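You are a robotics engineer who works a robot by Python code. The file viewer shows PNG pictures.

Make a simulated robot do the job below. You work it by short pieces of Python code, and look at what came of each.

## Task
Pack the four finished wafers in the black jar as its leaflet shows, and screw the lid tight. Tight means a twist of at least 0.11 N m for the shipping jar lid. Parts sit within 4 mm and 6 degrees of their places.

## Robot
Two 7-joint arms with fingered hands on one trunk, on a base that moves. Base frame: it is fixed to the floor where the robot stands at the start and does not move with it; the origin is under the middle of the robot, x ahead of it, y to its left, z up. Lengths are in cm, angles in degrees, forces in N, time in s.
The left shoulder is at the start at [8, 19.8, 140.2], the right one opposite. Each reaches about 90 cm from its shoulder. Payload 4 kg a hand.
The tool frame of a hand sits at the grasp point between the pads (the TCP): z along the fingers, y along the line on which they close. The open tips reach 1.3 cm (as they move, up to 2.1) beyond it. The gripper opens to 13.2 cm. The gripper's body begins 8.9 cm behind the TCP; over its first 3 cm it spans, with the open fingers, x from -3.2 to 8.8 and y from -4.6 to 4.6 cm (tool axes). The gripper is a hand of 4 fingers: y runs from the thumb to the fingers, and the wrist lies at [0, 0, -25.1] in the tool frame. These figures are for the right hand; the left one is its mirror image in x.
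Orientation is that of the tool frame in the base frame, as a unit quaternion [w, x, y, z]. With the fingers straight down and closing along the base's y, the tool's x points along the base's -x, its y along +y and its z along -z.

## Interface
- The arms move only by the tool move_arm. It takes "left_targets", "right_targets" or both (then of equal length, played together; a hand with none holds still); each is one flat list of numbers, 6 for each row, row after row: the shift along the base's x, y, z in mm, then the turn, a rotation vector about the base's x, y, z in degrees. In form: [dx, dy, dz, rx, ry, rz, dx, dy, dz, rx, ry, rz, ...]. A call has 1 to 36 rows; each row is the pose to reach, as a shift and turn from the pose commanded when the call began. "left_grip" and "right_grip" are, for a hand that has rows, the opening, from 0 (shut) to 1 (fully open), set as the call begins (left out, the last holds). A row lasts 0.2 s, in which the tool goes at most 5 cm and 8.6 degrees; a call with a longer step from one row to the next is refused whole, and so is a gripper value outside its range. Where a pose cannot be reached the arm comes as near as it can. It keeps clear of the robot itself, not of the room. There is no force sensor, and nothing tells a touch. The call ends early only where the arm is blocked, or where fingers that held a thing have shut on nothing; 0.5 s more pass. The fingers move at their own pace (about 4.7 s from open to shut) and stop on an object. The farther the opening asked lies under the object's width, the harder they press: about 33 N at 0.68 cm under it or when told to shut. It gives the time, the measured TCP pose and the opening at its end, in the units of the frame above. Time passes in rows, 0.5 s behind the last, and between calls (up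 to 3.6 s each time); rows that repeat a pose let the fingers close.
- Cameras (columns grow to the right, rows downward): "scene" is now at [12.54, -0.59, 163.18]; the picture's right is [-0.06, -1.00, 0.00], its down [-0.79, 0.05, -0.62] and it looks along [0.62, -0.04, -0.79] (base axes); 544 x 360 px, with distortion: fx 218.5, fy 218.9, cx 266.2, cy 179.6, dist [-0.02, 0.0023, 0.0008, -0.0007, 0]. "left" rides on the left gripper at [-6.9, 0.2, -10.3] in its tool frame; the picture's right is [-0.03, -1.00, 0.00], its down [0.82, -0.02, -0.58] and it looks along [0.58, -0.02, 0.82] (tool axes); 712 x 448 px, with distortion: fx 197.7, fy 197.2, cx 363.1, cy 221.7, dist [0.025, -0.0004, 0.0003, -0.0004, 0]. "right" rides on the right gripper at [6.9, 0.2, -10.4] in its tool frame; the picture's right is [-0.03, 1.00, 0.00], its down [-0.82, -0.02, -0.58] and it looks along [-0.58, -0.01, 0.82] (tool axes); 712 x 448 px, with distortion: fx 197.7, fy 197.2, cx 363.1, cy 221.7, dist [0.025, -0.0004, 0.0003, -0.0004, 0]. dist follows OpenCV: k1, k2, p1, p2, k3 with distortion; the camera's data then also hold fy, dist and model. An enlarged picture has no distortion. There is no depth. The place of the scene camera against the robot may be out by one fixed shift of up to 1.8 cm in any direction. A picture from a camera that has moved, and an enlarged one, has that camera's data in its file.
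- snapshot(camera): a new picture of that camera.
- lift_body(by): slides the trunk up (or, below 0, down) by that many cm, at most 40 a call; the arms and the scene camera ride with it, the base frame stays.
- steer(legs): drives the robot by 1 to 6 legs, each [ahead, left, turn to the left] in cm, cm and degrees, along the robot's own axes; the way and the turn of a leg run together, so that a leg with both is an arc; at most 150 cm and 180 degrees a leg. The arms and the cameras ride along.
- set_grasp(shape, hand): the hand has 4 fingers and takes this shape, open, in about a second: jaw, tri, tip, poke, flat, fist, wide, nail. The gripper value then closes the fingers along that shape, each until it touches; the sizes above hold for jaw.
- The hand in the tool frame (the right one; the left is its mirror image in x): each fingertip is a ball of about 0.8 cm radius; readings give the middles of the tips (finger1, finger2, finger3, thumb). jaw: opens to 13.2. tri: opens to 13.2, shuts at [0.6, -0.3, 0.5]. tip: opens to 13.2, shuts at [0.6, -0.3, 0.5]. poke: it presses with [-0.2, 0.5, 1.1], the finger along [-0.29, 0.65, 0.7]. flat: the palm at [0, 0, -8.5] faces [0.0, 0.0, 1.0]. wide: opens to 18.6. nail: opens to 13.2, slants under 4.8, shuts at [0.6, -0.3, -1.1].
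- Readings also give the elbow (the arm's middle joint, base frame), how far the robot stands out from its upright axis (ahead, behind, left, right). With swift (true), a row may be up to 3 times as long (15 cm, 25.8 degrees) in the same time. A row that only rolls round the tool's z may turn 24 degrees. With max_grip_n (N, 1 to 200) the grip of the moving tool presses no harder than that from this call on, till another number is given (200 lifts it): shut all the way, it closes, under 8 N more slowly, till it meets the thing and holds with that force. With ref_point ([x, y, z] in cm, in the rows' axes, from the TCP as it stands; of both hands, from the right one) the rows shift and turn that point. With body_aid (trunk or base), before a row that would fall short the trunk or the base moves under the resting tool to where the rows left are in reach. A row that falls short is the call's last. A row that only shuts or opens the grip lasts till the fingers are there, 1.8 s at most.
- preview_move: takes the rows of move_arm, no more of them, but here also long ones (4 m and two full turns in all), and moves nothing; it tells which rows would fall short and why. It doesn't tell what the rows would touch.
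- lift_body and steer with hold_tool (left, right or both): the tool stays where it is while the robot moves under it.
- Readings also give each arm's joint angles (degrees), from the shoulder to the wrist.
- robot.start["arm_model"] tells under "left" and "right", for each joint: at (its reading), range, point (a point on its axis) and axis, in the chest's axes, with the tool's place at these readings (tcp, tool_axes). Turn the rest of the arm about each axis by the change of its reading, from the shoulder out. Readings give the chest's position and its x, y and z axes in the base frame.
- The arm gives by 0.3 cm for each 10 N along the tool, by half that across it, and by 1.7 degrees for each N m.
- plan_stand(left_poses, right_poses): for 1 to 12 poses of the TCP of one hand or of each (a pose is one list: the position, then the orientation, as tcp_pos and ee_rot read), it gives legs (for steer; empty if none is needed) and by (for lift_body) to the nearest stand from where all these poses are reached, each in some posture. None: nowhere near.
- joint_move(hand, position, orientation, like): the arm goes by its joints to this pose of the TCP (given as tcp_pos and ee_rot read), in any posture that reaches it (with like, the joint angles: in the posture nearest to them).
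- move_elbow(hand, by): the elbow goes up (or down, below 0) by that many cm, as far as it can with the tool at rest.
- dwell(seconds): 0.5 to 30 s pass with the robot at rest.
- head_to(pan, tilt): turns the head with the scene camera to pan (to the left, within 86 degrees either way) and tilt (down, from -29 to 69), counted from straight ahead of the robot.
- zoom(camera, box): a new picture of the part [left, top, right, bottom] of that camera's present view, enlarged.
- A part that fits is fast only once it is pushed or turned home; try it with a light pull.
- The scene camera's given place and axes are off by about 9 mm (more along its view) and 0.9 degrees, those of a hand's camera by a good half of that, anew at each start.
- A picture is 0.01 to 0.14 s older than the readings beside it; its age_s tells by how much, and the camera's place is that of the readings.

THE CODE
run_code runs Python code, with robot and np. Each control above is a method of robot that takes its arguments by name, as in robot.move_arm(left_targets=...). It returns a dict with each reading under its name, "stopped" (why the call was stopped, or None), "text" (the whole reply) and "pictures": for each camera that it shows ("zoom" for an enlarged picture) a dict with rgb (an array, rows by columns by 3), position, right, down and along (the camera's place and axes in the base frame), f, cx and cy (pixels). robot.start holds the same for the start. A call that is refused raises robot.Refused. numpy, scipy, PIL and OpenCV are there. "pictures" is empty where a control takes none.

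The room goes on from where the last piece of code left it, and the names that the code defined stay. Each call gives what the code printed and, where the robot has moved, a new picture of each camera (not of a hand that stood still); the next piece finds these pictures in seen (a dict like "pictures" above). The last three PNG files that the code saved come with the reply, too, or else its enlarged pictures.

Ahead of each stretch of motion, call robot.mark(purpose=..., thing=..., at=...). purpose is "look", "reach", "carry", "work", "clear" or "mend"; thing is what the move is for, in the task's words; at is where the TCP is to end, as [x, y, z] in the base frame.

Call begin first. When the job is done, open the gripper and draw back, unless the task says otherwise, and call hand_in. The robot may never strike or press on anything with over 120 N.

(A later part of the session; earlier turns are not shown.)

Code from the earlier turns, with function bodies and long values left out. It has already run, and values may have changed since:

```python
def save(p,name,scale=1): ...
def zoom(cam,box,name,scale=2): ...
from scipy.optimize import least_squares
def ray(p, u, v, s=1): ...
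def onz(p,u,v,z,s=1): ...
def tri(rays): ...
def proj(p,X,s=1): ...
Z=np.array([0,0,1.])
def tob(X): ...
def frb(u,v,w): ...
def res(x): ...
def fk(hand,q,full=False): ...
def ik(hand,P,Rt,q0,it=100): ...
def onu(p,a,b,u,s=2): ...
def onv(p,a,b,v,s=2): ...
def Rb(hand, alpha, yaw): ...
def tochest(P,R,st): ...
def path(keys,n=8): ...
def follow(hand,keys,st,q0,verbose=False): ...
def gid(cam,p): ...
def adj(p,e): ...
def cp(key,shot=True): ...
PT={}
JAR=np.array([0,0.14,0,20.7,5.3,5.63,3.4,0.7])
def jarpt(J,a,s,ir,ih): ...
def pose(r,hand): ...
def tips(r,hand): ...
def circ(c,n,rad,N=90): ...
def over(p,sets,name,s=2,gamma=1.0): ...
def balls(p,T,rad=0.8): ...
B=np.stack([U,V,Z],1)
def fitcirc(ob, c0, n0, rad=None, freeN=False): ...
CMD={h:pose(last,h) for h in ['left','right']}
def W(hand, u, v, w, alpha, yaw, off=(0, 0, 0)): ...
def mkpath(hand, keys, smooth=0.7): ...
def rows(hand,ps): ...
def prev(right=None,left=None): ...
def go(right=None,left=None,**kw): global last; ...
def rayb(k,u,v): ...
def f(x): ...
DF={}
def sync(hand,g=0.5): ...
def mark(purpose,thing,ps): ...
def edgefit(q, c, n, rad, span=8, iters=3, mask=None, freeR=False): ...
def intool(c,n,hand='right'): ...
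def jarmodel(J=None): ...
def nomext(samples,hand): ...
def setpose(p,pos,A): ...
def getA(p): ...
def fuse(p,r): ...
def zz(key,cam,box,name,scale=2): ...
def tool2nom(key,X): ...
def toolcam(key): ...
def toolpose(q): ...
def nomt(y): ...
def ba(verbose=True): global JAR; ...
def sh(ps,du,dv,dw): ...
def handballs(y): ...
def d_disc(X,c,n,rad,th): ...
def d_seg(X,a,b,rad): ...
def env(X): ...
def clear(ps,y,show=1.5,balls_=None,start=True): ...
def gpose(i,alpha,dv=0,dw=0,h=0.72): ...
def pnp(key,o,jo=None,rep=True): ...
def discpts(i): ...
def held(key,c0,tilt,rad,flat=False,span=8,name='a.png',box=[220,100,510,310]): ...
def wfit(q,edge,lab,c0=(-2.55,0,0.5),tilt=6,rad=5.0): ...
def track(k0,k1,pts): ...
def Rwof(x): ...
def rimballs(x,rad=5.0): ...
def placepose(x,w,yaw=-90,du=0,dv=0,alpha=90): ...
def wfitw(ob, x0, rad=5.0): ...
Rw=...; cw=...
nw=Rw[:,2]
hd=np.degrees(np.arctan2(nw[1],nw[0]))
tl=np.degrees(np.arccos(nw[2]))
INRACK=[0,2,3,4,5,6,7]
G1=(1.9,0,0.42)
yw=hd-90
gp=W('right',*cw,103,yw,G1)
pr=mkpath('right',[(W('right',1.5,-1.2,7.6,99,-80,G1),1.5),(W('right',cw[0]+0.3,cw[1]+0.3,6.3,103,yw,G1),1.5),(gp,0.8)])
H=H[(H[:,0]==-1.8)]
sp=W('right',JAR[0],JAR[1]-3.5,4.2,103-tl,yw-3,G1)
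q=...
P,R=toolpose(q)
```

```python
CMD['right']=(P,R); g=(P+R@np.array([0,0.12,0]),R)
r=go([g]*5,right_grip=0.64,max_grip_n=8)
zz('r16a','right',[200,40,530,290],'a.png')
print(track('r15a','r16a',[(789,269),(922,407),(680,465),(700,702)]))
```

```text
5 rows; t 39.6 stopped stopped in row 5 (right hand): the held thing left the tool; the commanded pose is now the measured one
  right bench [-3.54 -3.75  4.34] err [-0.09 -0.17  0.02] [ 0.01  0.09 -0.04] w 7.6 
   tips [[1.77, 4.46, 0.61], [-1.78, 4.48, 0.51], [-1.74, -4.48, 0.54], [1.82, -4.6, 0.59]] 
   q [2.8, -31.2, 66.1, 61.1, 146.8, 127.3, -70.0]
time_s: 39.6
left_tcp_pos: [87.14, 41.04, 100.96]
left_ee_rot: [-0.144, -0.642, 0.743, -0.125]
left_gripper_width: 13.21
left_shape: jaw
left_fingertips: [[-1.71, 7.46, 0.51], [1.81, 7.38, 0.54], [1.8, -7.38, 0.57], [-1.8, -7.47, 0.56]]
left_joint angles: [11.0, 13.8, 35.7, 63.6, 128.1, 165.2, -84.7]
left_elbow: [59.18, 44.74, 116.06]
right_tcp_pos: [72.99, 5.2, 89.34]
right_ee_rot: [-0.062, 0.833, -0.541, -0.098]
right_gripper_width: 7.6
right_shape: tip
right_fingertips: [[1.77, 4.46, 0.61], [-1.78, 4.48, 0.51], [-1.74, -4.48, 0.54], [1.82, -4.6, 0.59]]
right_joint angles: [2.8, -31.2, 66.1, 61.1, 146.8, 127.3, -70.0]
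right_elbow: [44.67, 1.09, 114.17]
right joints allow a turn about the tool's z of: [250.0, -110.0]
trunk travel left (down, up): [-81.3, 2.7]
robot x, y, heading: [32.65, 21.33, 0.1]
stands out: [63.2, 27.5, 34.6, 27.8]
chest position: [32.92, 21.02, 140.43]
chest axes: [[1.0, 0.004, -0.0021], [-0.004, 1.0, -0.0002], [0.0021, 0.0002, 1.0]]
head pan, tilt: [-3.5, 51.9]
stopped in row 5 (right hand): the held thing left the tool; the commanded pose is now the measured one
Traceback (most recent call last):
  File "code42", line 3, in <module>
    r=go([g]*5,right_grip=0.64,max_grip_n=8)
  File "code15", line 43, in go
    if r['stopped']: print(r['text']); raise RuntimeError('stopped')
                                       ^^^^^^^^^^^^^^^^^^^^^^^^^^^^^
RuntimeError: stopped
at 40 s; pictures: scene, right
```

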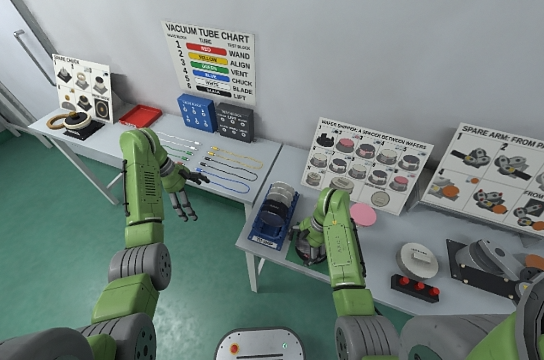

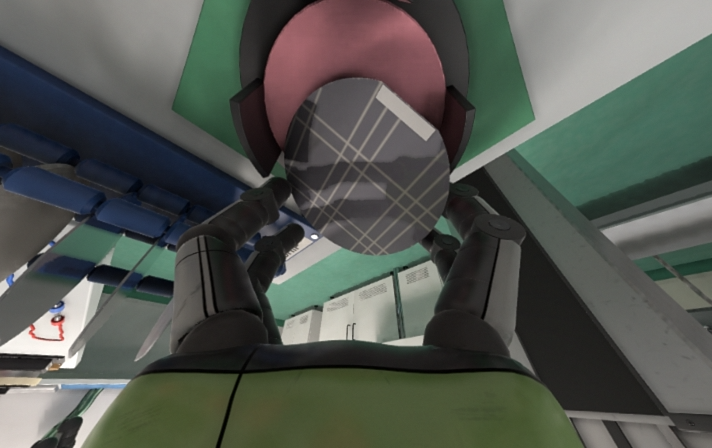

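```python
zz('r16a','right',[200,40,530,290],'a.png')
zz('l16a','left',[295,222,370,285],'b.png')
zz('s16a','scene',[275,215,340,280],'c.png')
```

```text
at 40 s; pictures: a.png, b.png, c.png
```

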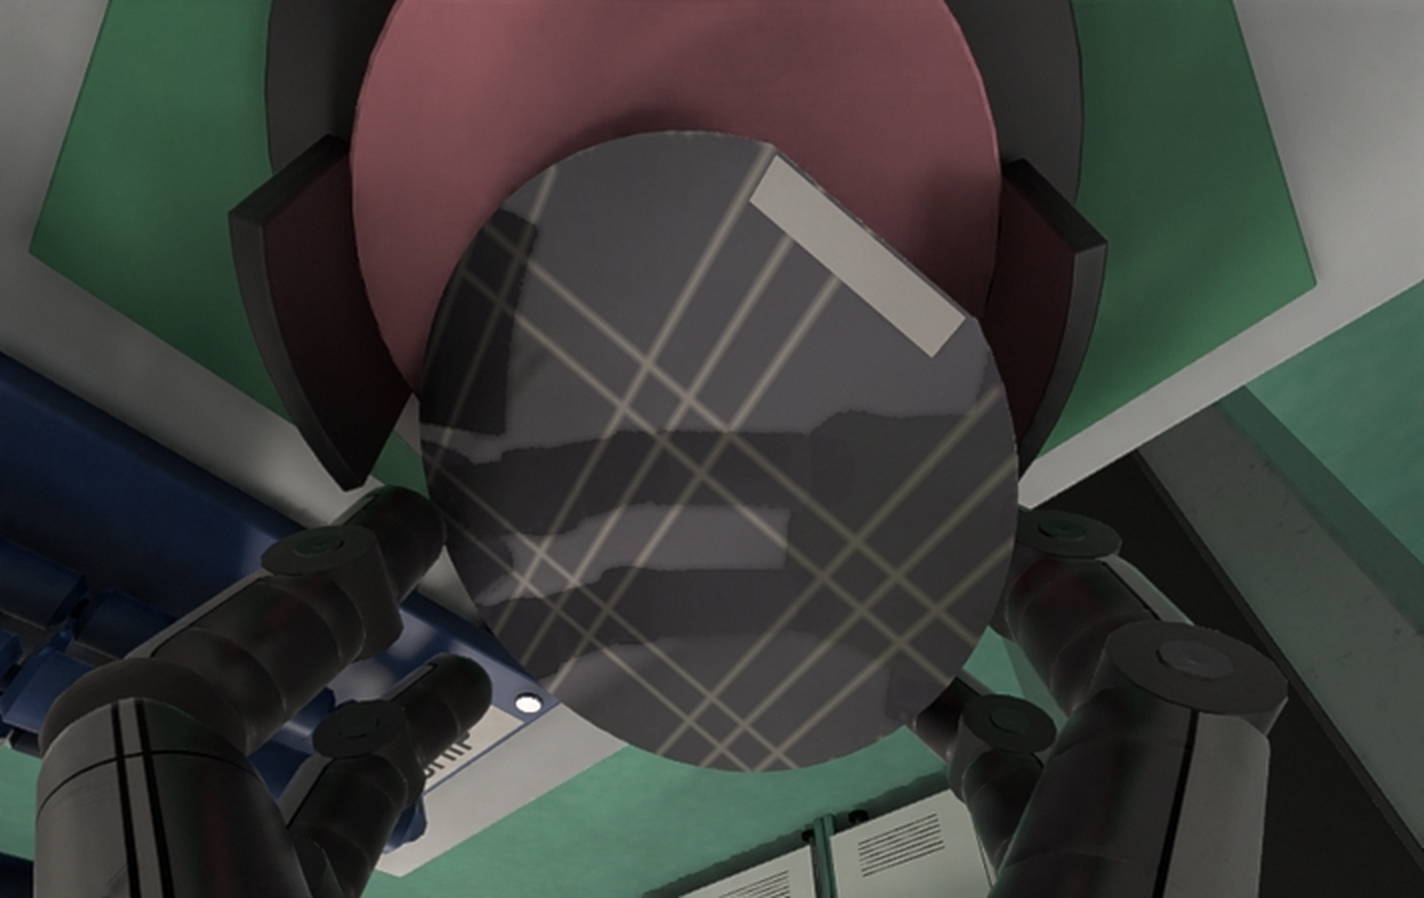

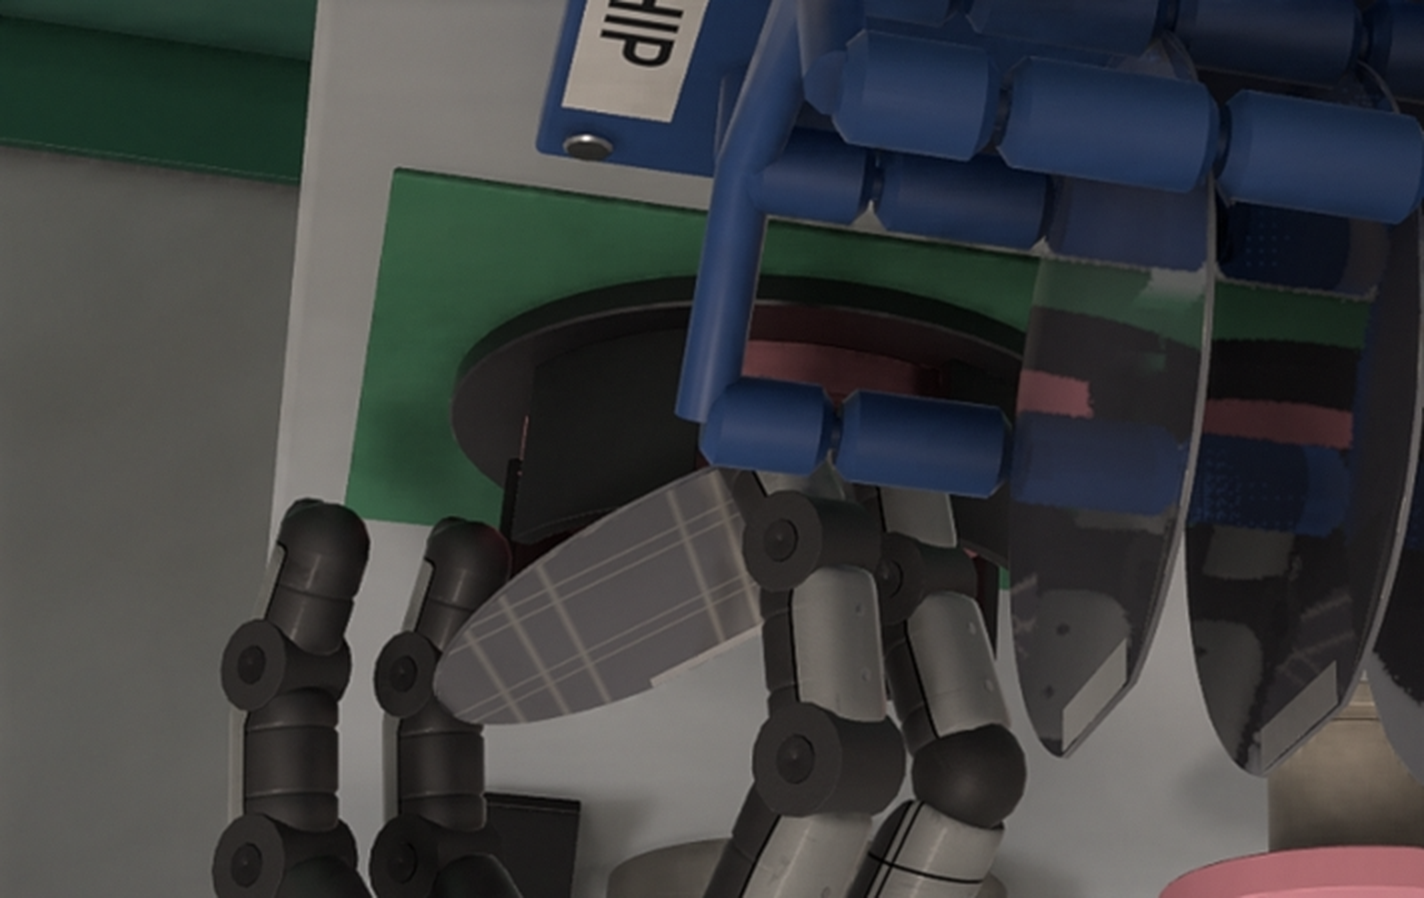

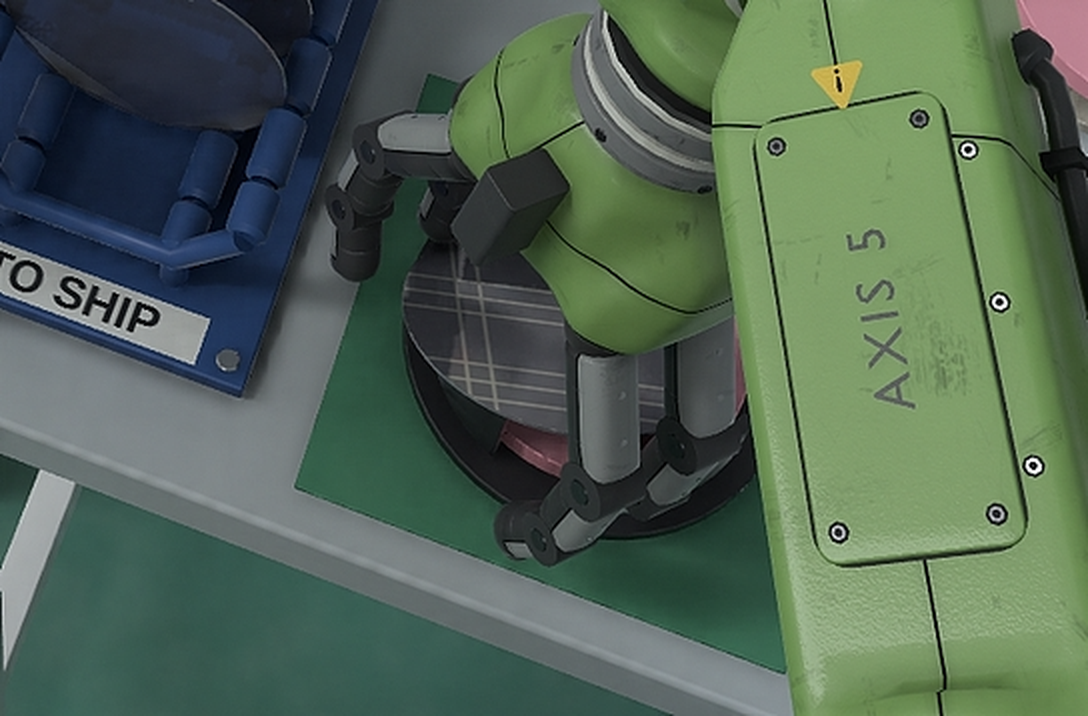

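```python
q=pnp('r16a',dict(Mfl=(29,249),Mnr=(1317,285),Snr=(528,704)),[(135,-1,1,1,228,213),(135,-1,0,1,259,223),(135,1,1,1,346,491),(135,1,0,1,364,485),(-45,1,1,1,1108,242),(-45,1,0,1,1078,251)])
ql=pnp('l16a',dict(Mnl=(395,169),Lnr=(563,107),Lfr=(670,122),Snr=(588,148)))
P,R=toolpose(q); print(tob(P),tob(CMD['right'][0]))
cw,Rw=wfitw([(q,[(419,420),(450,278),(540,170),(670,132),(1000,385),(1019,500),(980,640),(880,737),(765,771),(640,744),(520,659),(455,555)],[(750,200),(933,357)]),(ql,[(435,690),(470,618),(600,520),(710,469),(520,723),(620,697)],None)],[-1.5,-1.5,4,-25,10,10])
print('tilt',np.degrees(np.arccos(Rw[2,2])),'dir',np.degrees(np.arctan2(Rw[1,2],Rw[0,2])),'in tool',R.T@(frb(*cw)-P),R.T@B@Rw[:,2])
for a in range(0,360,20):
    x=cw+Rw@(5*np.array([np.cos(np.radians(a)),np.sin(np.radians(a)),0])); e=x[:2]-JAR[:2]; print(a,x,np.linalg.norm(e).round(2),np.degrees(np.arctan2(e[1],e[0])).round(0))
over(q,[circ(frb(*cw),B@Rw[:,2],5),jarmodel(),circ(frb(-0.1,-0.14,1.68),Z,4.95)],'a.png',gamma=0.7)
over(ql,[circ(frb(*cw),B@Rw[:,2],5),jarmodel(),circ(frb(JAR[0],JAR[1],JAR[7]),Z,6.4)],'b.png',gamma=0.7)
```

```text
pnp [ 0.06 -0.08 -0.07  0.05 -0.05 -0.16] max res 2.4
pnp [-0.04  0.05 -0.01 -0.07 -0.04 -0.02] max res 0.8
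[-3.4  -3.65  4.27] [-3.54 -3.75  4.34]
disc [ -1.62  -1.71   4.16 -28.66  -4.7   15.44] rms 1.8
tilt 29.042262048226185 dir 99.30627016854824 in tool [ 2.59  0.01 -0.49] [ 0.09 -0.38 -0.92]
0 [ 3.21 -0.45  3.9 ] 3.31 -5.0
20 [2.5  0.91 3.09] 2.81 23.0
40 [1.29 1.96 2.41] 2.54 57.0
60 [-0.27  2.56  1.94] 2.74 94.0
80 [-1.99  2.64  1.74] 3.4 124.0
100 [-3.67  2.21  1.83] 4.3 146.0
120 [-5.1   1.29  2.2 ] 5.22 164.0
140 [-6.11  0.02  2.81] 6.02 178.0
160 [-6.58 -1.47  3.58] 6.62 -169.0
180 [-6.45 -2.98  4.42] 6.95 -156.0
200 [-5.73 -4.34  5.23] 7.02 -144.0
220 [-4.53 -5.38  5.91] 6.84 -130.0
240 [-2.97 -5.99  6.38] 6.48 -116.0
260 [-1.24 -6.07  6.58] 6.01 -101.0
280 [ 0.43 -5.63  6.49] 5.48 -85.0
300 [ 1.86 -4.72  6.12] 4.94 -67.0
320 [ 2.87 -3.45  5.51] 4.41 -48.0
340 [ 3.34 -1.96  4.74] 3.87 -28.0
at 40 s; pictures: a.png, b.png
```

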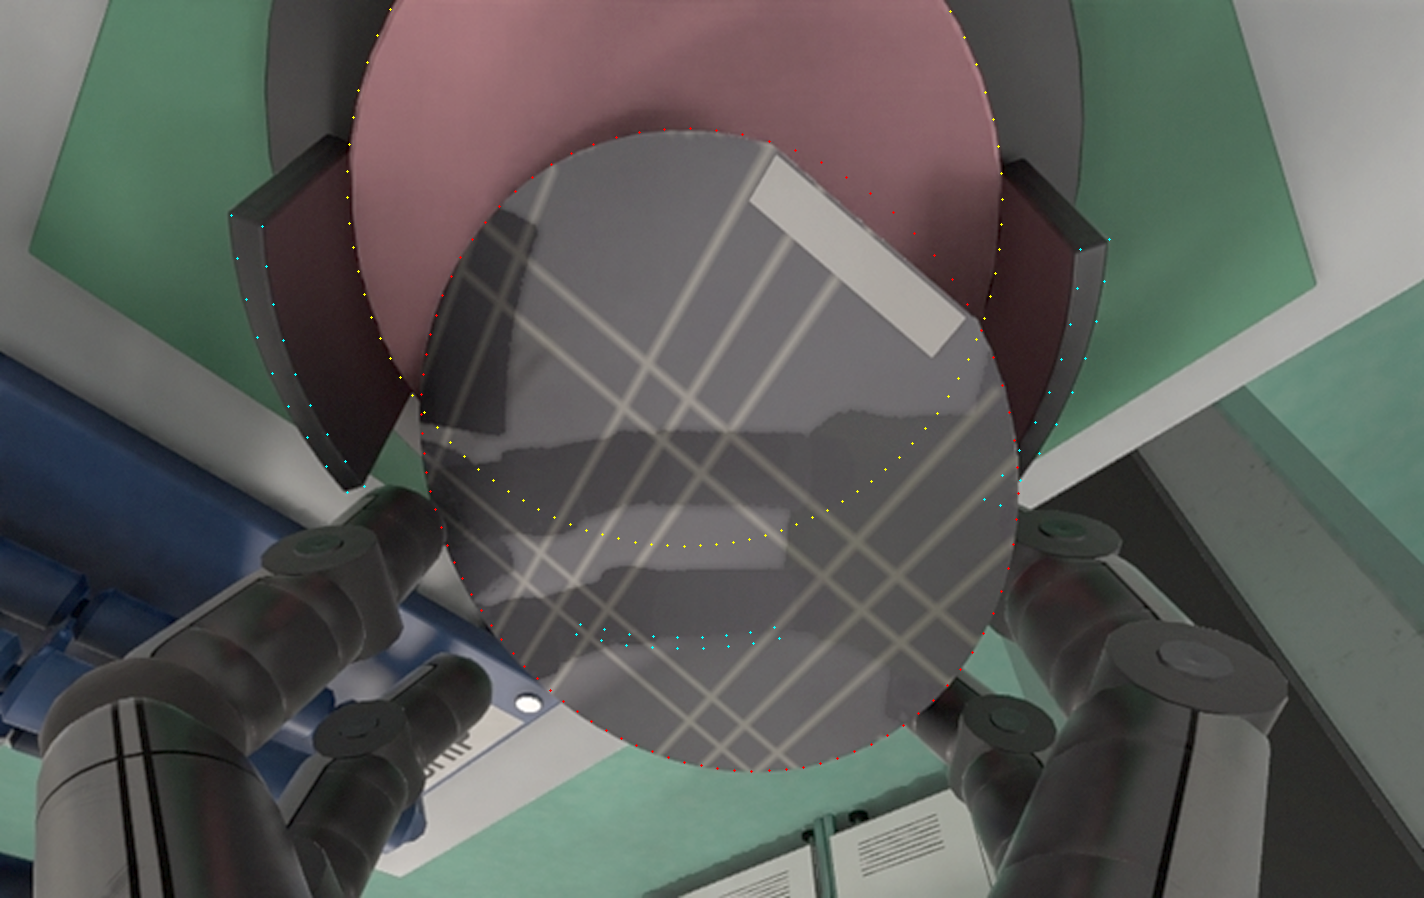

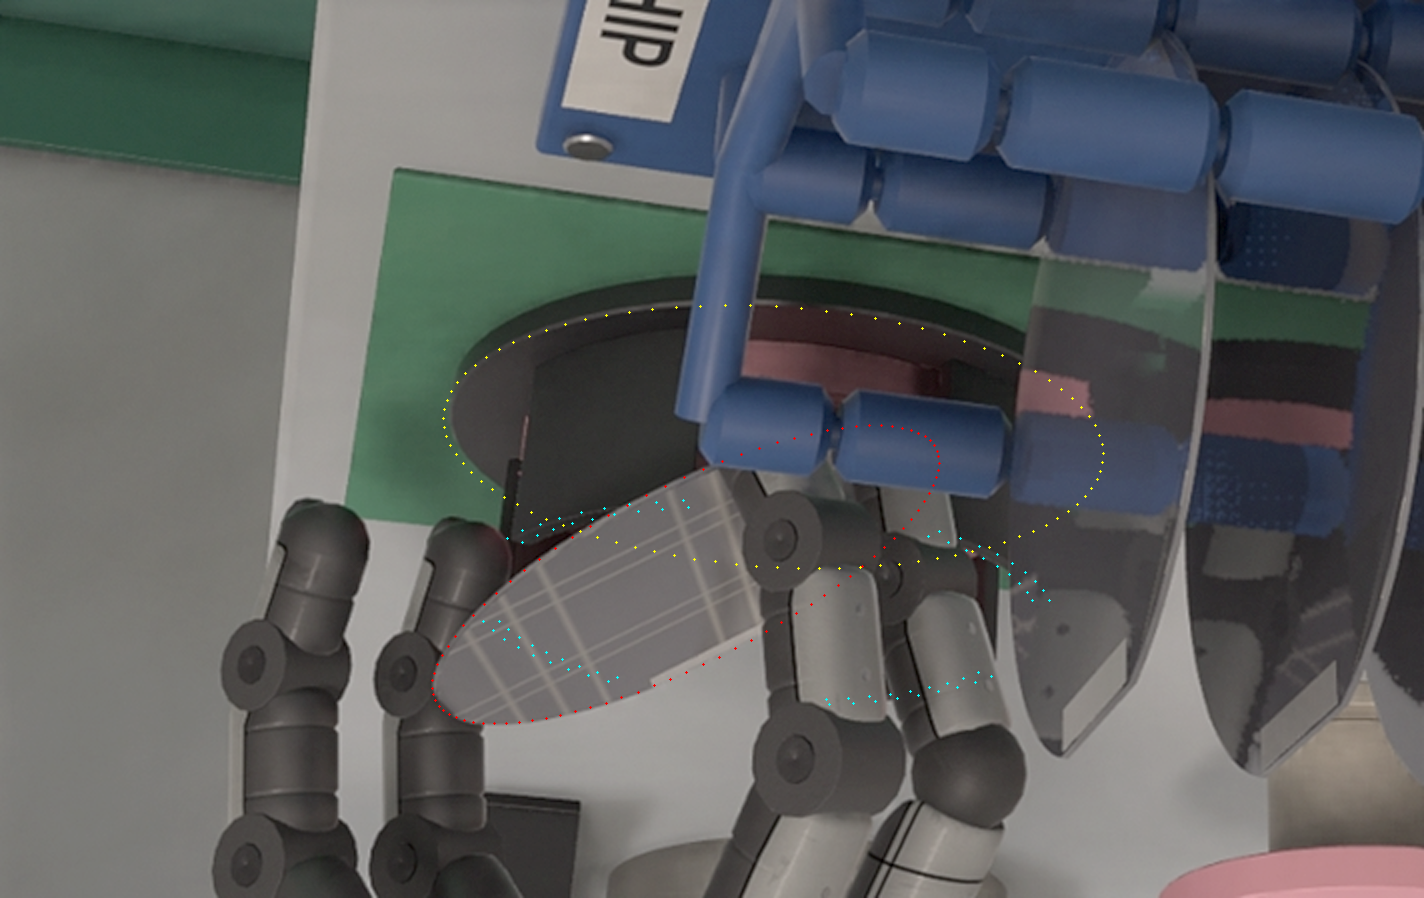

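```python
CMD['right']=(P,R)
r=go([CMD['right']],right_grip=0.84)
zz('r17a','right',[200,40,530,290],'a.png')
zz('l17a','left',[295,222,370,285],'b.png')
```

```text
1 rows; t 40.9 stopped None
  right bench [-3.53 -3.75  4.32] err [-0.13 -0.1   0.05] [-0.2  -0.05 -0.05] w 11.02 
   tips [[1.82, 6.31, 0.61], [-1.81, 6.32, 0.48], [-1.82, -6.25, 0.64], [1.81, -6.39, 0.63]] 
   q [2.8, -31.2, 66.1, 61.0, 146.8, 127.3, -70.0]
at 41 s; pictures: scene, right, a.png, b.png
```

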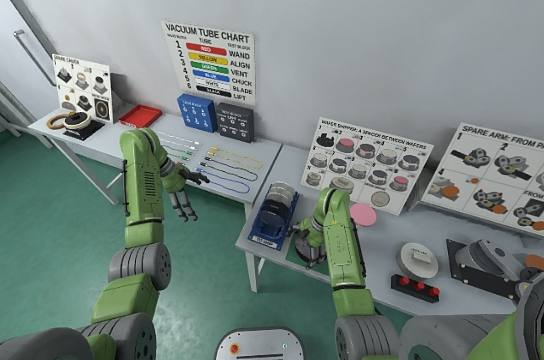

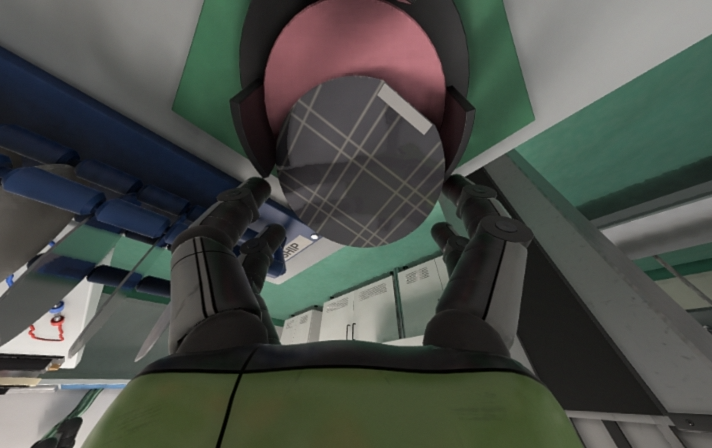

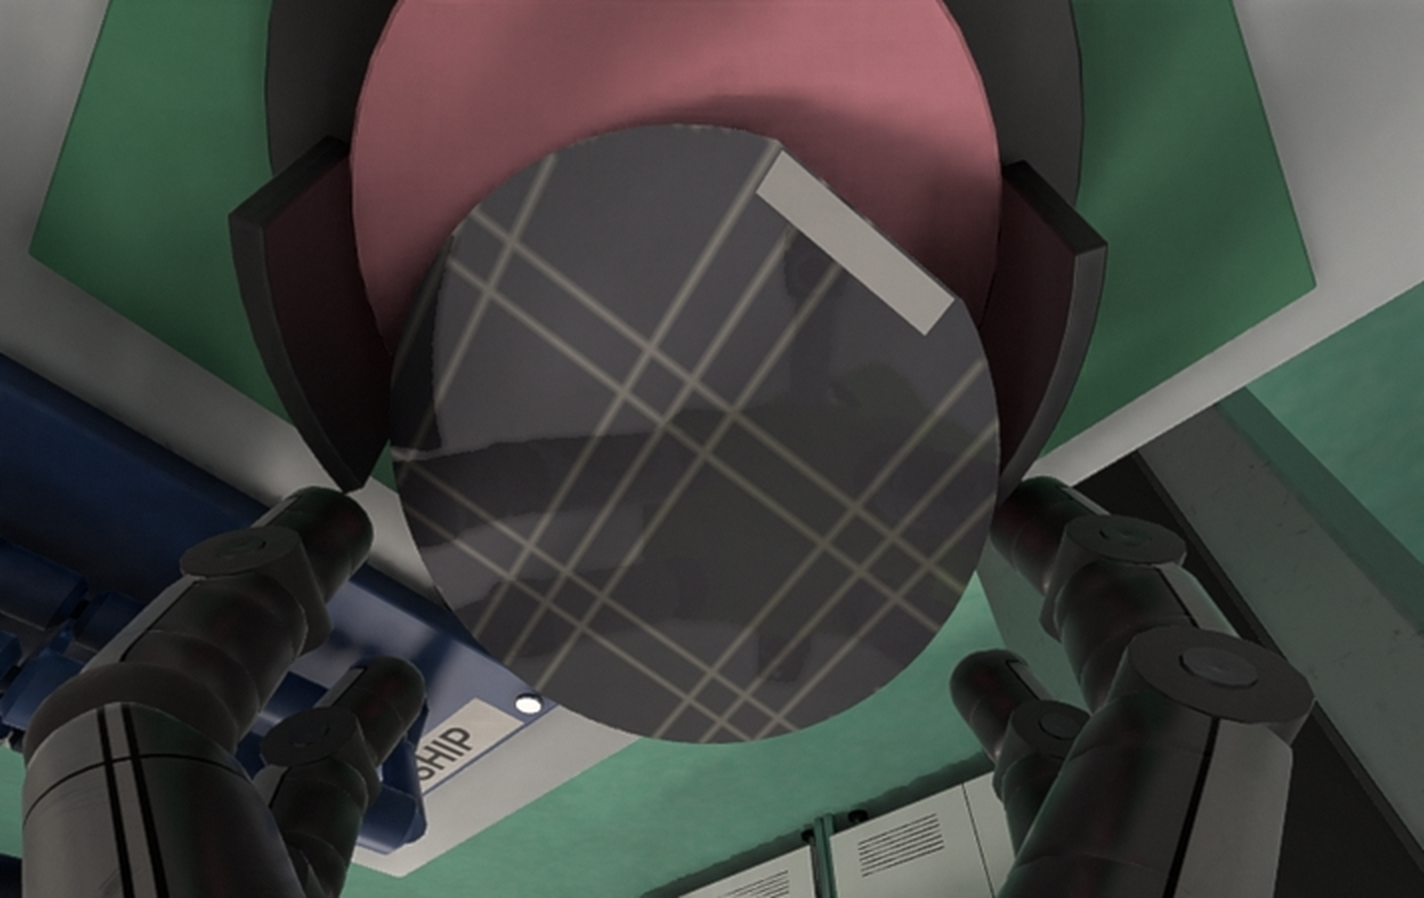

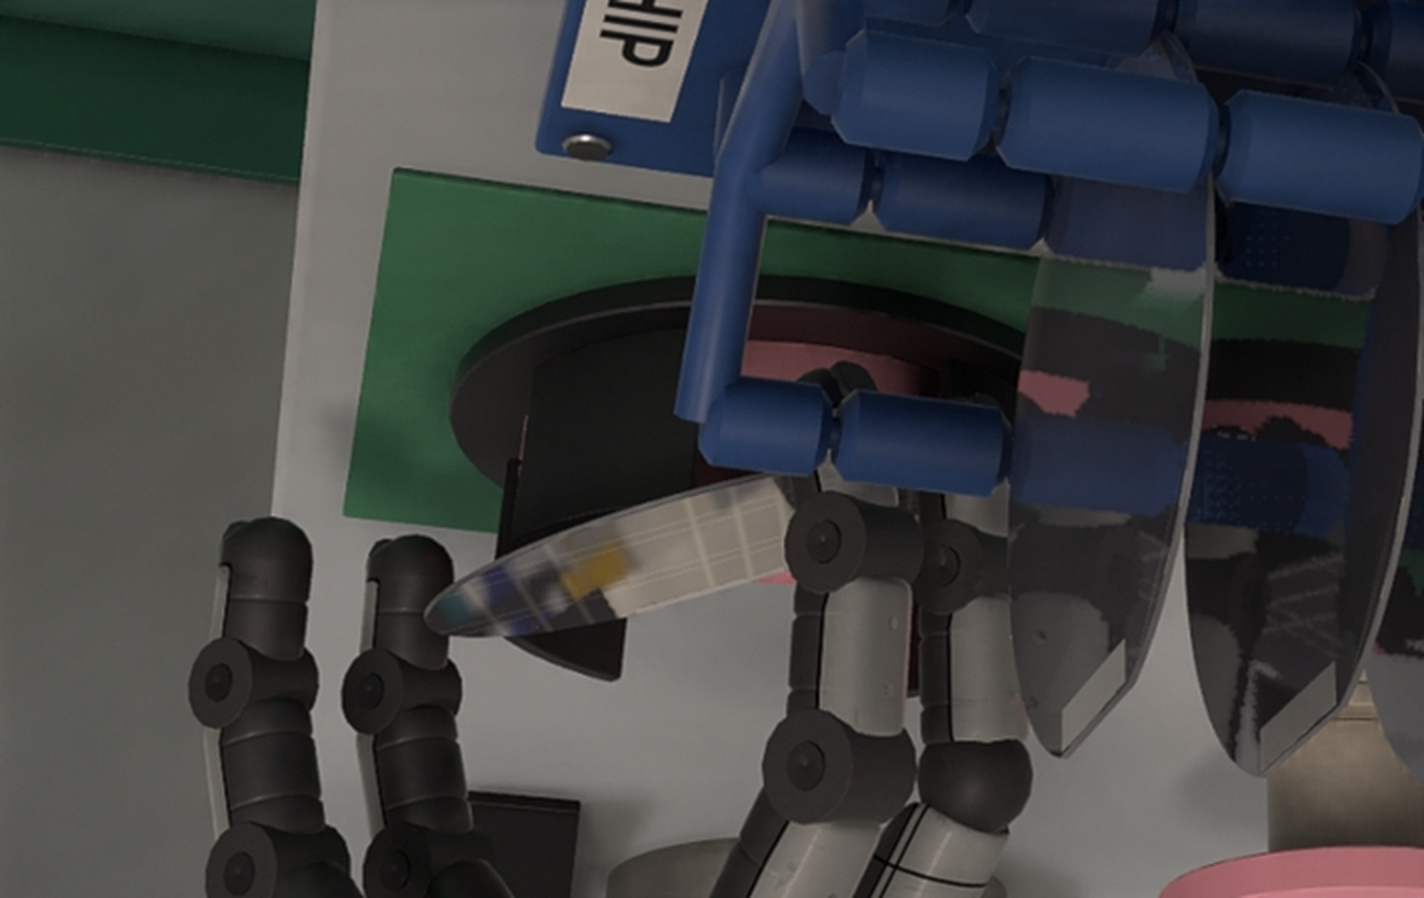

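```python
q=pnp('r17a',dict(Mfl=(29,251),Mnr=(1317,286),Snr=(528,705),Lfr=(473,698),Lnr=(523,721)))
ql=pnp('l17a',dict(Mnl=(394,169),Mnr=(343,514),Lnr=(563,107),Lfr=(670,122),Snr=(588,148)))
P,R=toolpose(q); print(tob(P),tob(CMD['right'][0]))
def jfit(ob):
    def f(x):
        J=JAR.copy(); J[:3]=x
        return np.concatenate([(proj(q,[jarpt(J,*b[:4]) for b in jo],2)-np.array([b[4:] for b in jo])).ravel() for q,jo in ob])
    s=least_squares(f,JAR[:3]); print('jar',s.x,np.sqrt(np.mean(s.fun**2)).round(1)); return s.x
jx=jfit([(q,[(135,-1,1,1,228,215),(135,-1,0,1,259,225),(135,1,1,1,346,492),(135,1,0,1,364,486),(-45,1,1,1,1108,244),(-45,1,0,1,1078,253)])])
cw,Rw=wfitw([(q,[(389,420),(420,278),(520,172),(680,124),(985,345),(1001,460),(965,600),(870,695),(730,743),(620,725),(500,661),(420,548)],[(756,191),(926,336)]),(ql,[(425,618),(500,556),(620,510),(760,477),(500,636),(700,599)],None)],[-1.5,-1.5,4,-25,10,10])
def rimtab(cw,Rw):
    print('tilt',np.degrees(np.arccos(Rw[2,2])),'dir',np.degrees(np.arctan2(Rw[1,2],Rw[0,2])))
    for a in range(0,360,20):
        x=cw+Rw@(5*np.array([np.cos(np.radians(a)),np.sin(np.radians(a)),0])); e=x[:2]-JAR[:2]; print(a,x,np.linalg.norm(e).round(2),np.degrees(np.arctan2(e[1],e[0])).round(0))
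JAR0=JAR.copy(); JAR=JAR.copy(); JAR[:3]=jx
rimtab(cw,Rw)
over(ql,[circ(frb(*cw),B@Rw[:,2],5),jarmodel(),circ(frb(JAR[0],JAR[1],JAR[7]),Z,6.4)],'b.png',gamma=0.7)
```

```text
pnp [-0.01 -0.08 -0.09  0.04  0.01 -0.09] max res 1.0
pnp [-0.07  0.06  0.   -0.05 -0.02 -0.03] max res 1.0
[-3.41 -3.6   4.28] [-3.4  -3.65  4.27]
jar [-0.13 -0.13 -0.06] 1.1
disc [ -1.65  -1.73   3.63 -19.61   6.24  13.19] rms 1.6
tilt 20.574683181752512 dir 72.34995489897848
0 [ 3.17 -0.75  2.73] 3.36 -11.0
20 [2.46 0.77 2.27] 2.74 19.0
40 [1.26 1.98 1.97] 2.52 57.0
60 [-0.3   2.75  1.88] 2.88 93.0
80 [-2.02  2.98  1.99] 3.63 121.0
100 [-3.69  2.63  2.3 ] 4.51 142.0
120 [-5.12  1.77  2.78] 5.34 159.0
140 [-6.13  0.48  3.35] 6.03 174.0
160 [-6.59 -1.08  3.96] 6.54 -172.0
180 [-6.47 -2.72  4.53] 6.85 -158.0
200 [-5.76 -4.23  5.  ] 6.97 -144.0
220 [-4.55 -5.45  5.29] 6.92 -130.0
240 [-3.   -6.21  5.39] 6.73 -115.0
260 [-1.28 -6.44  5.28] 6.42 -100.0
280 [ 0.39 -6.1   4.96] 5.99 -85.0
300 [ 1.82 -5.23  4.49] 5.46 -69.0
320 [ 2.83 -3.94  3.91] 4.82 -52.0
340 [ 3.3  -2.38  3.3 ] 4.1 -33.0
at 41 s; pictures: b.png
```

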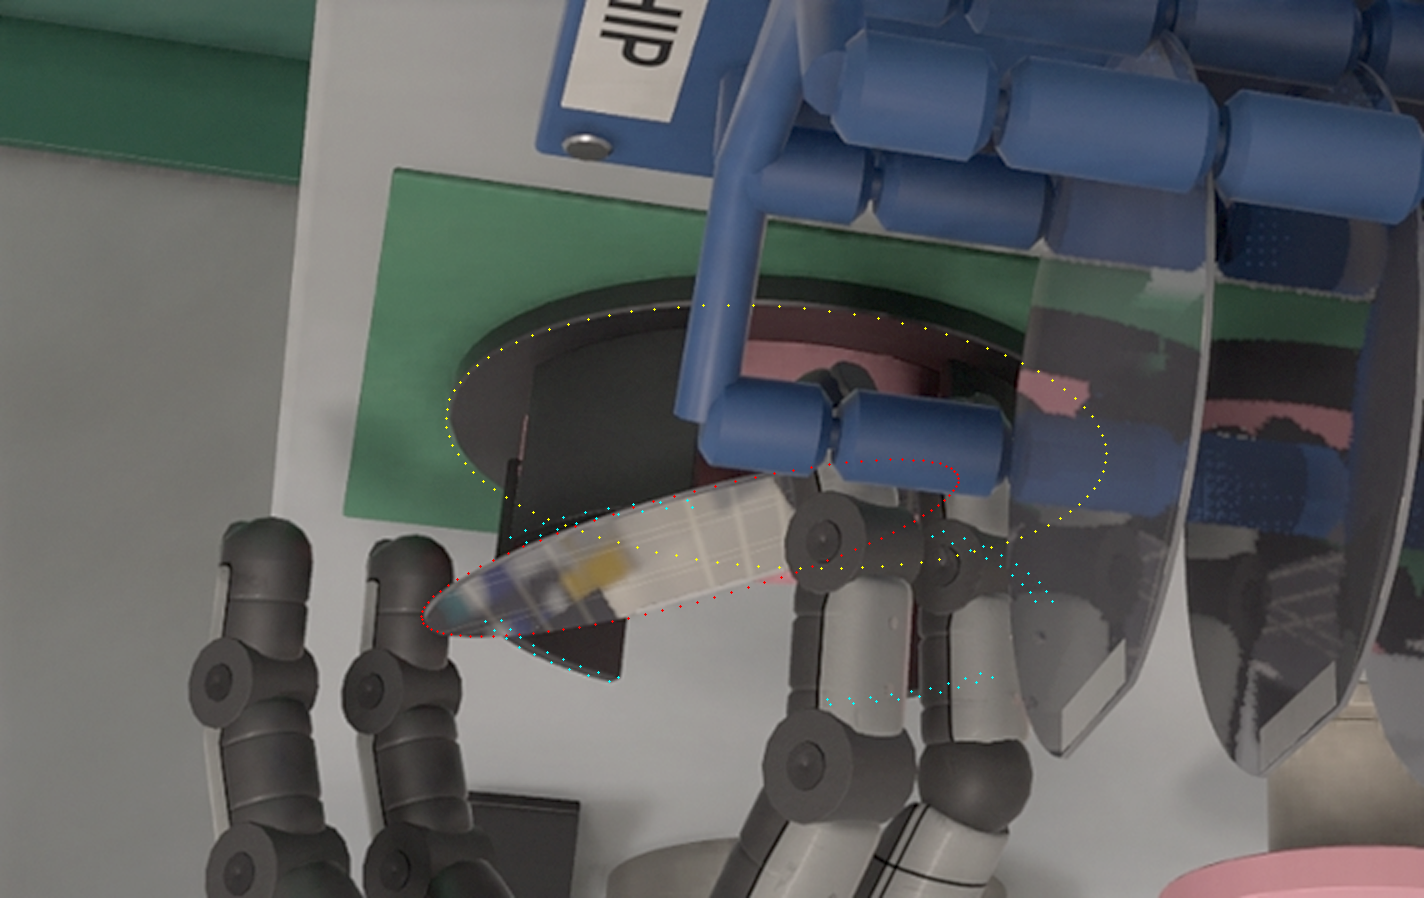

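```python
for key,rk,ws in [('l16a','r16a',[(324,549,-1.8),(252,663,-2.7),(247,863,-2.8)]),('l17a','r17a',[(266,565,-1.8),(219,682,-2.7),(241,872,-2.8)])]:
    P_,R_=toolpose(cp(rk))
    for w in ws:
        o,d=ray(cp(key),*w[:2],2); o=R_.T@(o-P_); d=R_.T@d; print(key,o+d*(w[2]-o[0])/d[0])
def chain(y):
    s=np.radians(np.interp(y,[0.8,4.8,5.6,6.3,7.4],SL)); k2=np.array([y+2.15*np.sin(s),0.5-2.15*np.cos(s)]); r0=np.array([2.7,-8.7]); d=k2-r0; L=np.linalg.norm(d)
    a=(5.1**2-3.4**2+L*L)/(2*L); h=np.sqrt(max(5.1**2-a*a,0)); k1=r0+a*d/L+h*np.array([d[1],-d[0]])/L
    return np.array([[y,0.5,0.8],[*k2,0.88],[*k1,1.0],[*r0,1.1]])
SL=[35,25,19,13,5]
for y in (0.8,4.1,4.8,5.6,6.3): print(y,chain(y)[:3,:2].ravel())
_hb=handballs(6)[96:]
def handballs(y):
    out=[]; pts=chain(y)
    for sx in (1.8,-1.8):
        for sy in (1,-1):
            for a,b in zip(pts[:-1],pts[1:]):
                for t in np.linspace(0,1,8,endpoint=False): p_=a+(b-a)*t; out.append([sx,sy*p_[0],p_[1],p_[2]])
    return np.vstack([out,_hb])
CMD['right']=(P,R); DF[0]=(cw-[0,0,0.08],5.0,Rw[:,2],0); INRACK=[0,2,3,4,5,6,7]
GP=(1.8+4.1,0,0.5)
def ppose(cu,cv,back,yaw,z=3.6,al=100):
    h=np.radians(yaw+90); d=4.1+back; return W('right',cu-d*np.cos(h),cv-d*np.sin(h),z,al,yaw,(1.8,0,0.5))
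a1=ppose(cw[0]+0.3,cw[1]-0.2,-1.3,-35); a2=ppose(cw[0],cw[1],0.6,-32); a3=ppose(JAR[0],JAR[1],0,-45)
p1=mkpath('right',[(a1,1.0)],smooth=0.5); clear(p1,6.3,3); clear(p1[2:],5.8,3,start=False)
for y in (5.8,5,4.1,3.7): print(y,end=' '); clear([a2],y,3,start=False)
clear([a2,a3],4.1,3,start=False)
```

```text
l16a [-1.8   4.87  0.5 ]
l16a [-2.7   5.69 -1.45]
l16a [-2.8   5.67 -4.85]
l17a [-1.8   6.37  0.5 ]
l17a [-2.7   6.56 -1.62]
l17a [-2.8   5.88 -4.95]
0.8 [ 0.8   0.5   2.03 -1.26  4.25 -3.84]
4.1 [ 4.1   0.5   5.07 -1.42  5.89 -4.72]
4.8 [ 4.8   0.5   5.71 -1.45  6.03 -4.83]
5.6 [ 5.6   0.5   6.3  -1.53  6.13 -4.93]
6.3 [ 6.3   0.5   6.78 -1.59  6.14 -4.93]
clearance {'disc0': (0.54, 3), 'disc2': (2.32, 1), 'rail': (0.13, 5), 'brace': (0.27, 5), 'post': (0.7, 1), 'base': (1.87, 1), 'table': (2.57, 1)}
clearance {'disc0': (0.13, 1), 'rail': (0.46, 3), 'brace': (0.56, 3), 'post': (1.2, 1), 'base': (2.08, 1), 'table': (2.73, 1)}
5.8 clearance {'disc0': (1.76, 1), 'rail': (0.89, 1), 'brace': (0.58, 1), 'post': (2.97, 1), 'base': (2.85, 1), 'table': (2.8, 1)}
5 clearance {'disc0': (1.21, 1), 'rail': (1.38, 1), 'brace': (1.01, 1), 'post': (2.48, 1), 'base': (2.57, 1), 'table': (2.8, 1)}
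4.1 clearance {'disc0': (0.64, 1), 'rail': (2.0, 1), 'brace': (1.67, 1), 'post': (1.9, 1), 'base': (2.34, 1), 'table': (2.8, 1)}
3.7 clearance {'disc0': (0.4, 1), 'rail': (2.25, 1), 'brace': (1.95, 1), 'post': (1.69, 1), 'base': (2.27, 1), 'table': (2.8, 1)}
clearance {'disc0': (-0.82, 2), 'rail': (1.11, 2), 'brace': (1.13, 2), 'post': (0.94, 2), 'base': (2.02, 2), 'table': (2.8, 2)}
at 41 s; pictures: none, as the robot has not moved
```

```python
SL=[35,23,16,8,0]
TH_=(1.8,-6.3,0.5)
a2=ppose(cw[0],cw[1],0.7,-32); th2=tob(a2[0]+a2[1]@np.array([1.8,-4.1,0.5])); print(th2,tob(P+R@np.array(TH_)))
p1=mkpath('right',[(W('right',-7.6,0.4,3.6,101,-33,TH_),1.2),(W('right',-8.1,-1.6,3.6,100,-28,TH_),1.2),(W('right',-8.4,-3.3,3.6,100,-30,TH_),1.2)],smooth=0.5); clear(p1,6.3,3)
sv=CMD['right']; CMD['right']=p1[-1]; p2=mkpath('right',[(a2,0.35)],smooth=0.5); print(len(p2))
for i,p_ in enumerate(p2): clear([p_],max(4.1,6.3-0.28*(i+1)),1.0,start=False)
CMD['right']=sv; prev(p1+p2);
```

```text
[-7.67 -3.63  3.6 ] [-6.96  1.86  3.37]
clearance {'disc0': (0.47, 3), 'disc2': (2.52, 1), 'rail': (0.72, 3), 'brace': (0.82, 4), 'post': (0.64, 1), 'base': (1.88, 1), 'table': (2.58, 1)}
7
clearance {}
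clearance {'disc0': (0.99, 1)}
clearance {}
clearance {}
clearance {}
clearance {}
clearance {'disc0': (0.85, 1)}
14 rows: every row is in reach
right fingertips at the last pose, as now bent (base frame): [[66.1, 3.2, 88.5], [64.1, 6.1, 89.3], [74.5, 13.2, 89.2], [76.6, 10.4, 88.5]]
at 41 s; pictures: scene
```

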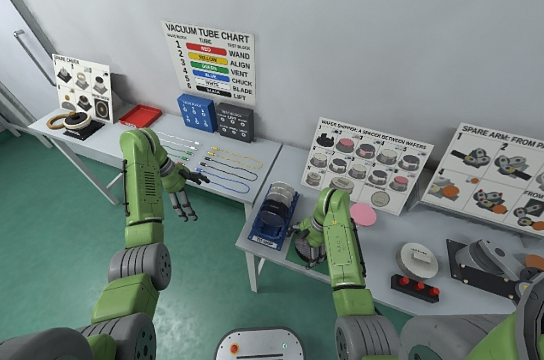

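```python
mark("mend","wafer",[a3])
r=go(p1)
r=go(p2,right_grip=6.7/13.2)
zz('r18a','right',[200,0,530,260],'a.png')
zz('l18a','left',[285,215,370,285],'b.png')
```

```text
7 rows; t 42.6 stopped None
  right bench [-3.79 -7.96  4.28] err [-0.   -0.05 -0.12] [-0.02 -0.01  0.17] w 11.06 
   tips [[1.82, 6.31, 0.61], [-1.81, 6.32, 0.48], [-1.8, -6.3, 0.46], [1.81, -6.39, 0.63]] 
   q [-3.7, -40.3, 68.9, 67.4, 144.0, 126.3, -76.0]
7 rows; t 44.7 stopped None
  right bench [-5.05 -7.42  4.36] err [ 0.04 -0.19 -0.04] [-0.35 -0.06 -0.29] w 6.64 
   tips [[1.74, 4.12, 0.52], [-1.8, 4.15, 0.51], [-1.73, -4.06, 0.52], [1.8, -4.06, 0.47]] 
   q [-5.3, -37.4, 67.8, 65.9, 144.2, 126.6, -72.2]
at 45 s; pictures: scene, right, a.png, b.png
```

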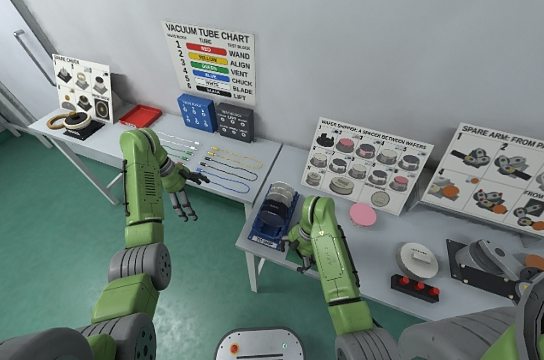

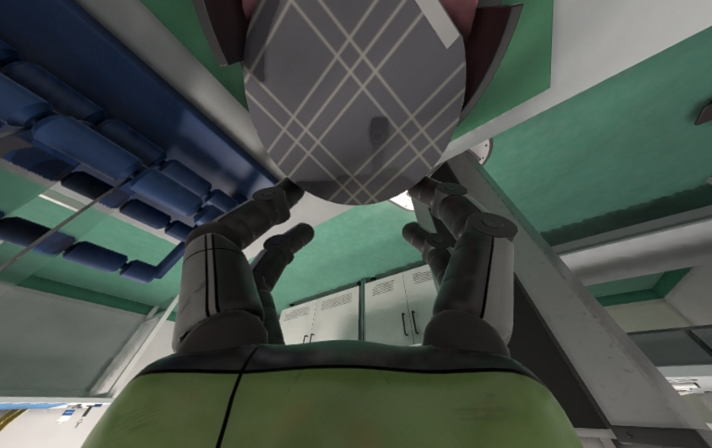

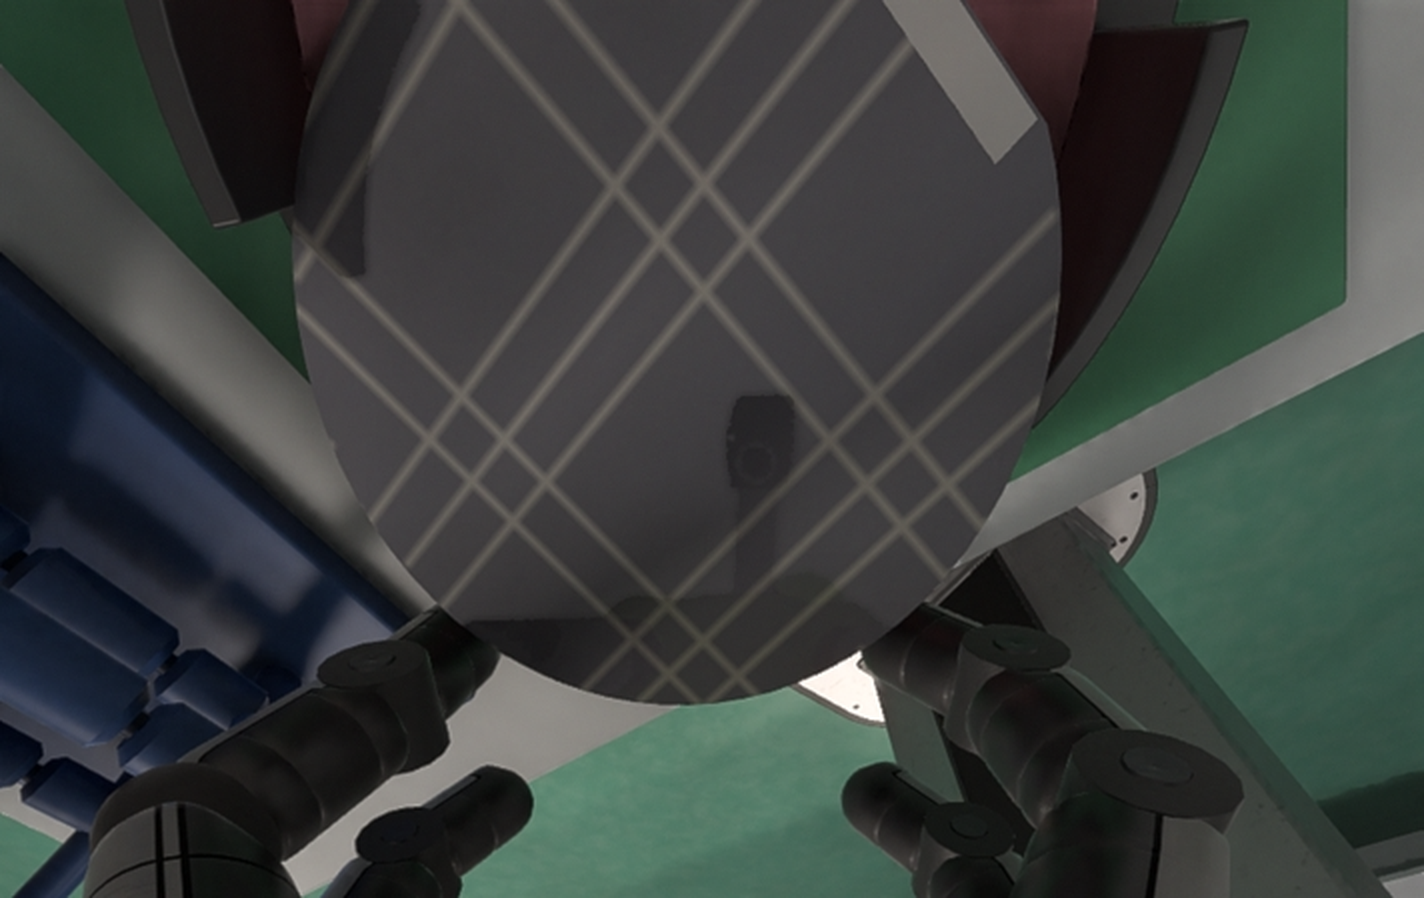

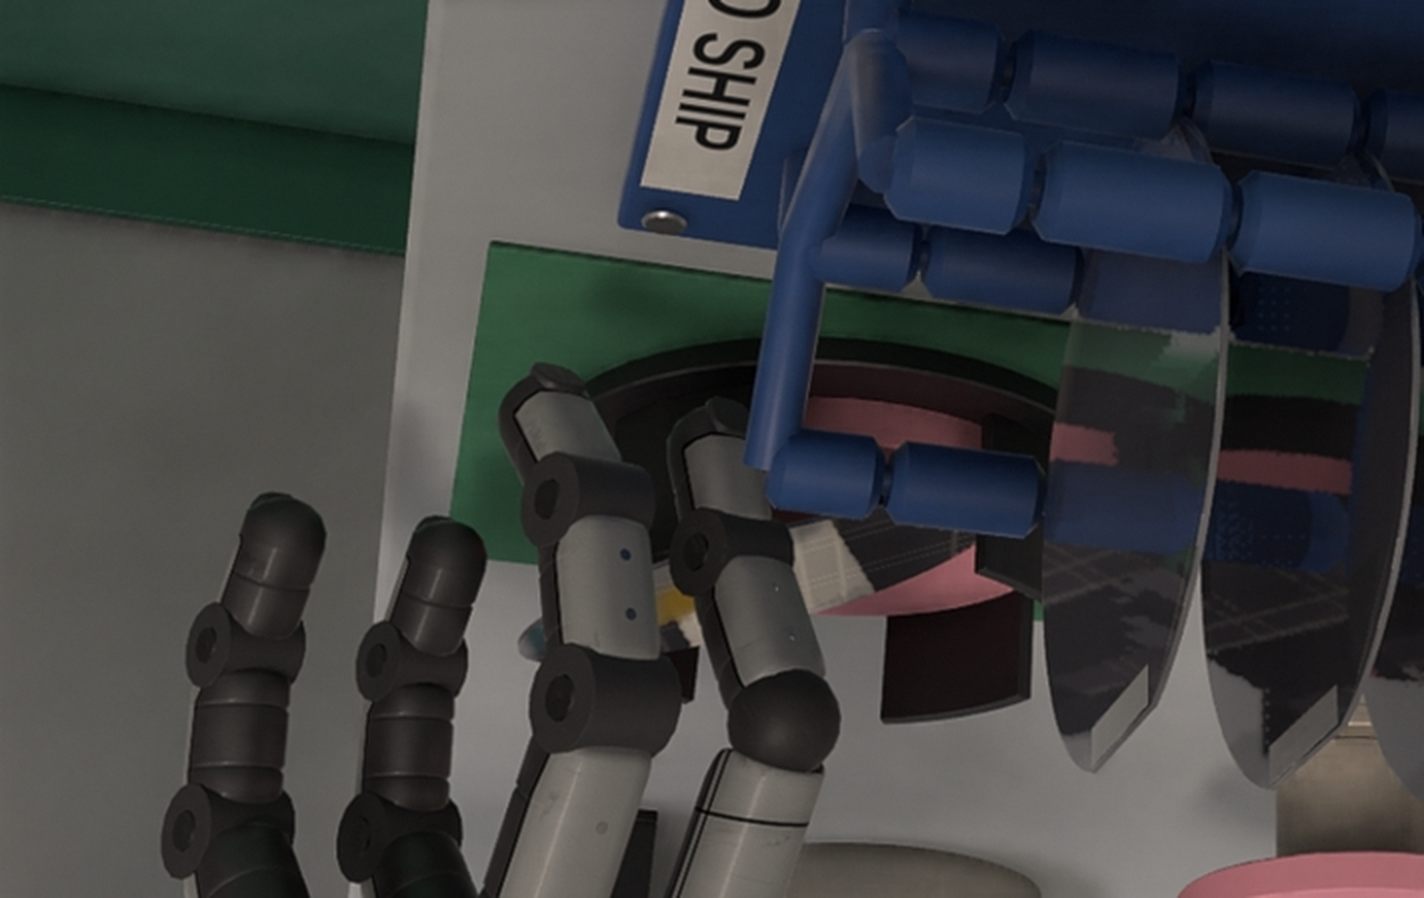

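```python
sync('right',0.4)
pr=mkpath('right',[(ppose(cw[0],cw[1],0,-32),0.5),(ppose(-0.7,-0.9,0,-41),0.35)],smooth=0.5)
r=go(pr)
zz('r19a','right',[200,0,530,260],'a.png')
zz('l19a','left',[285,215,370,285],'b.png')
```

```text
8 rows; t 46.4 stopped None
  right bench [-4.65 -5.21  4.51] err [-0.15  0.06  0.11] [-0.02  0.07  0.08] w 6.65 
   tips [[1.74, 4.12, 0.52], [-1.8, 4.15, 0.51], [-1.73, -4.06, 0.52], [1.8, -4.06, 0.47]] 
   q [-2.2, -34.5, 65.9, 65.8, 145.2, 125.7, -65.9]
at 46 s; pictures: scene, right, a.png, b.png
```

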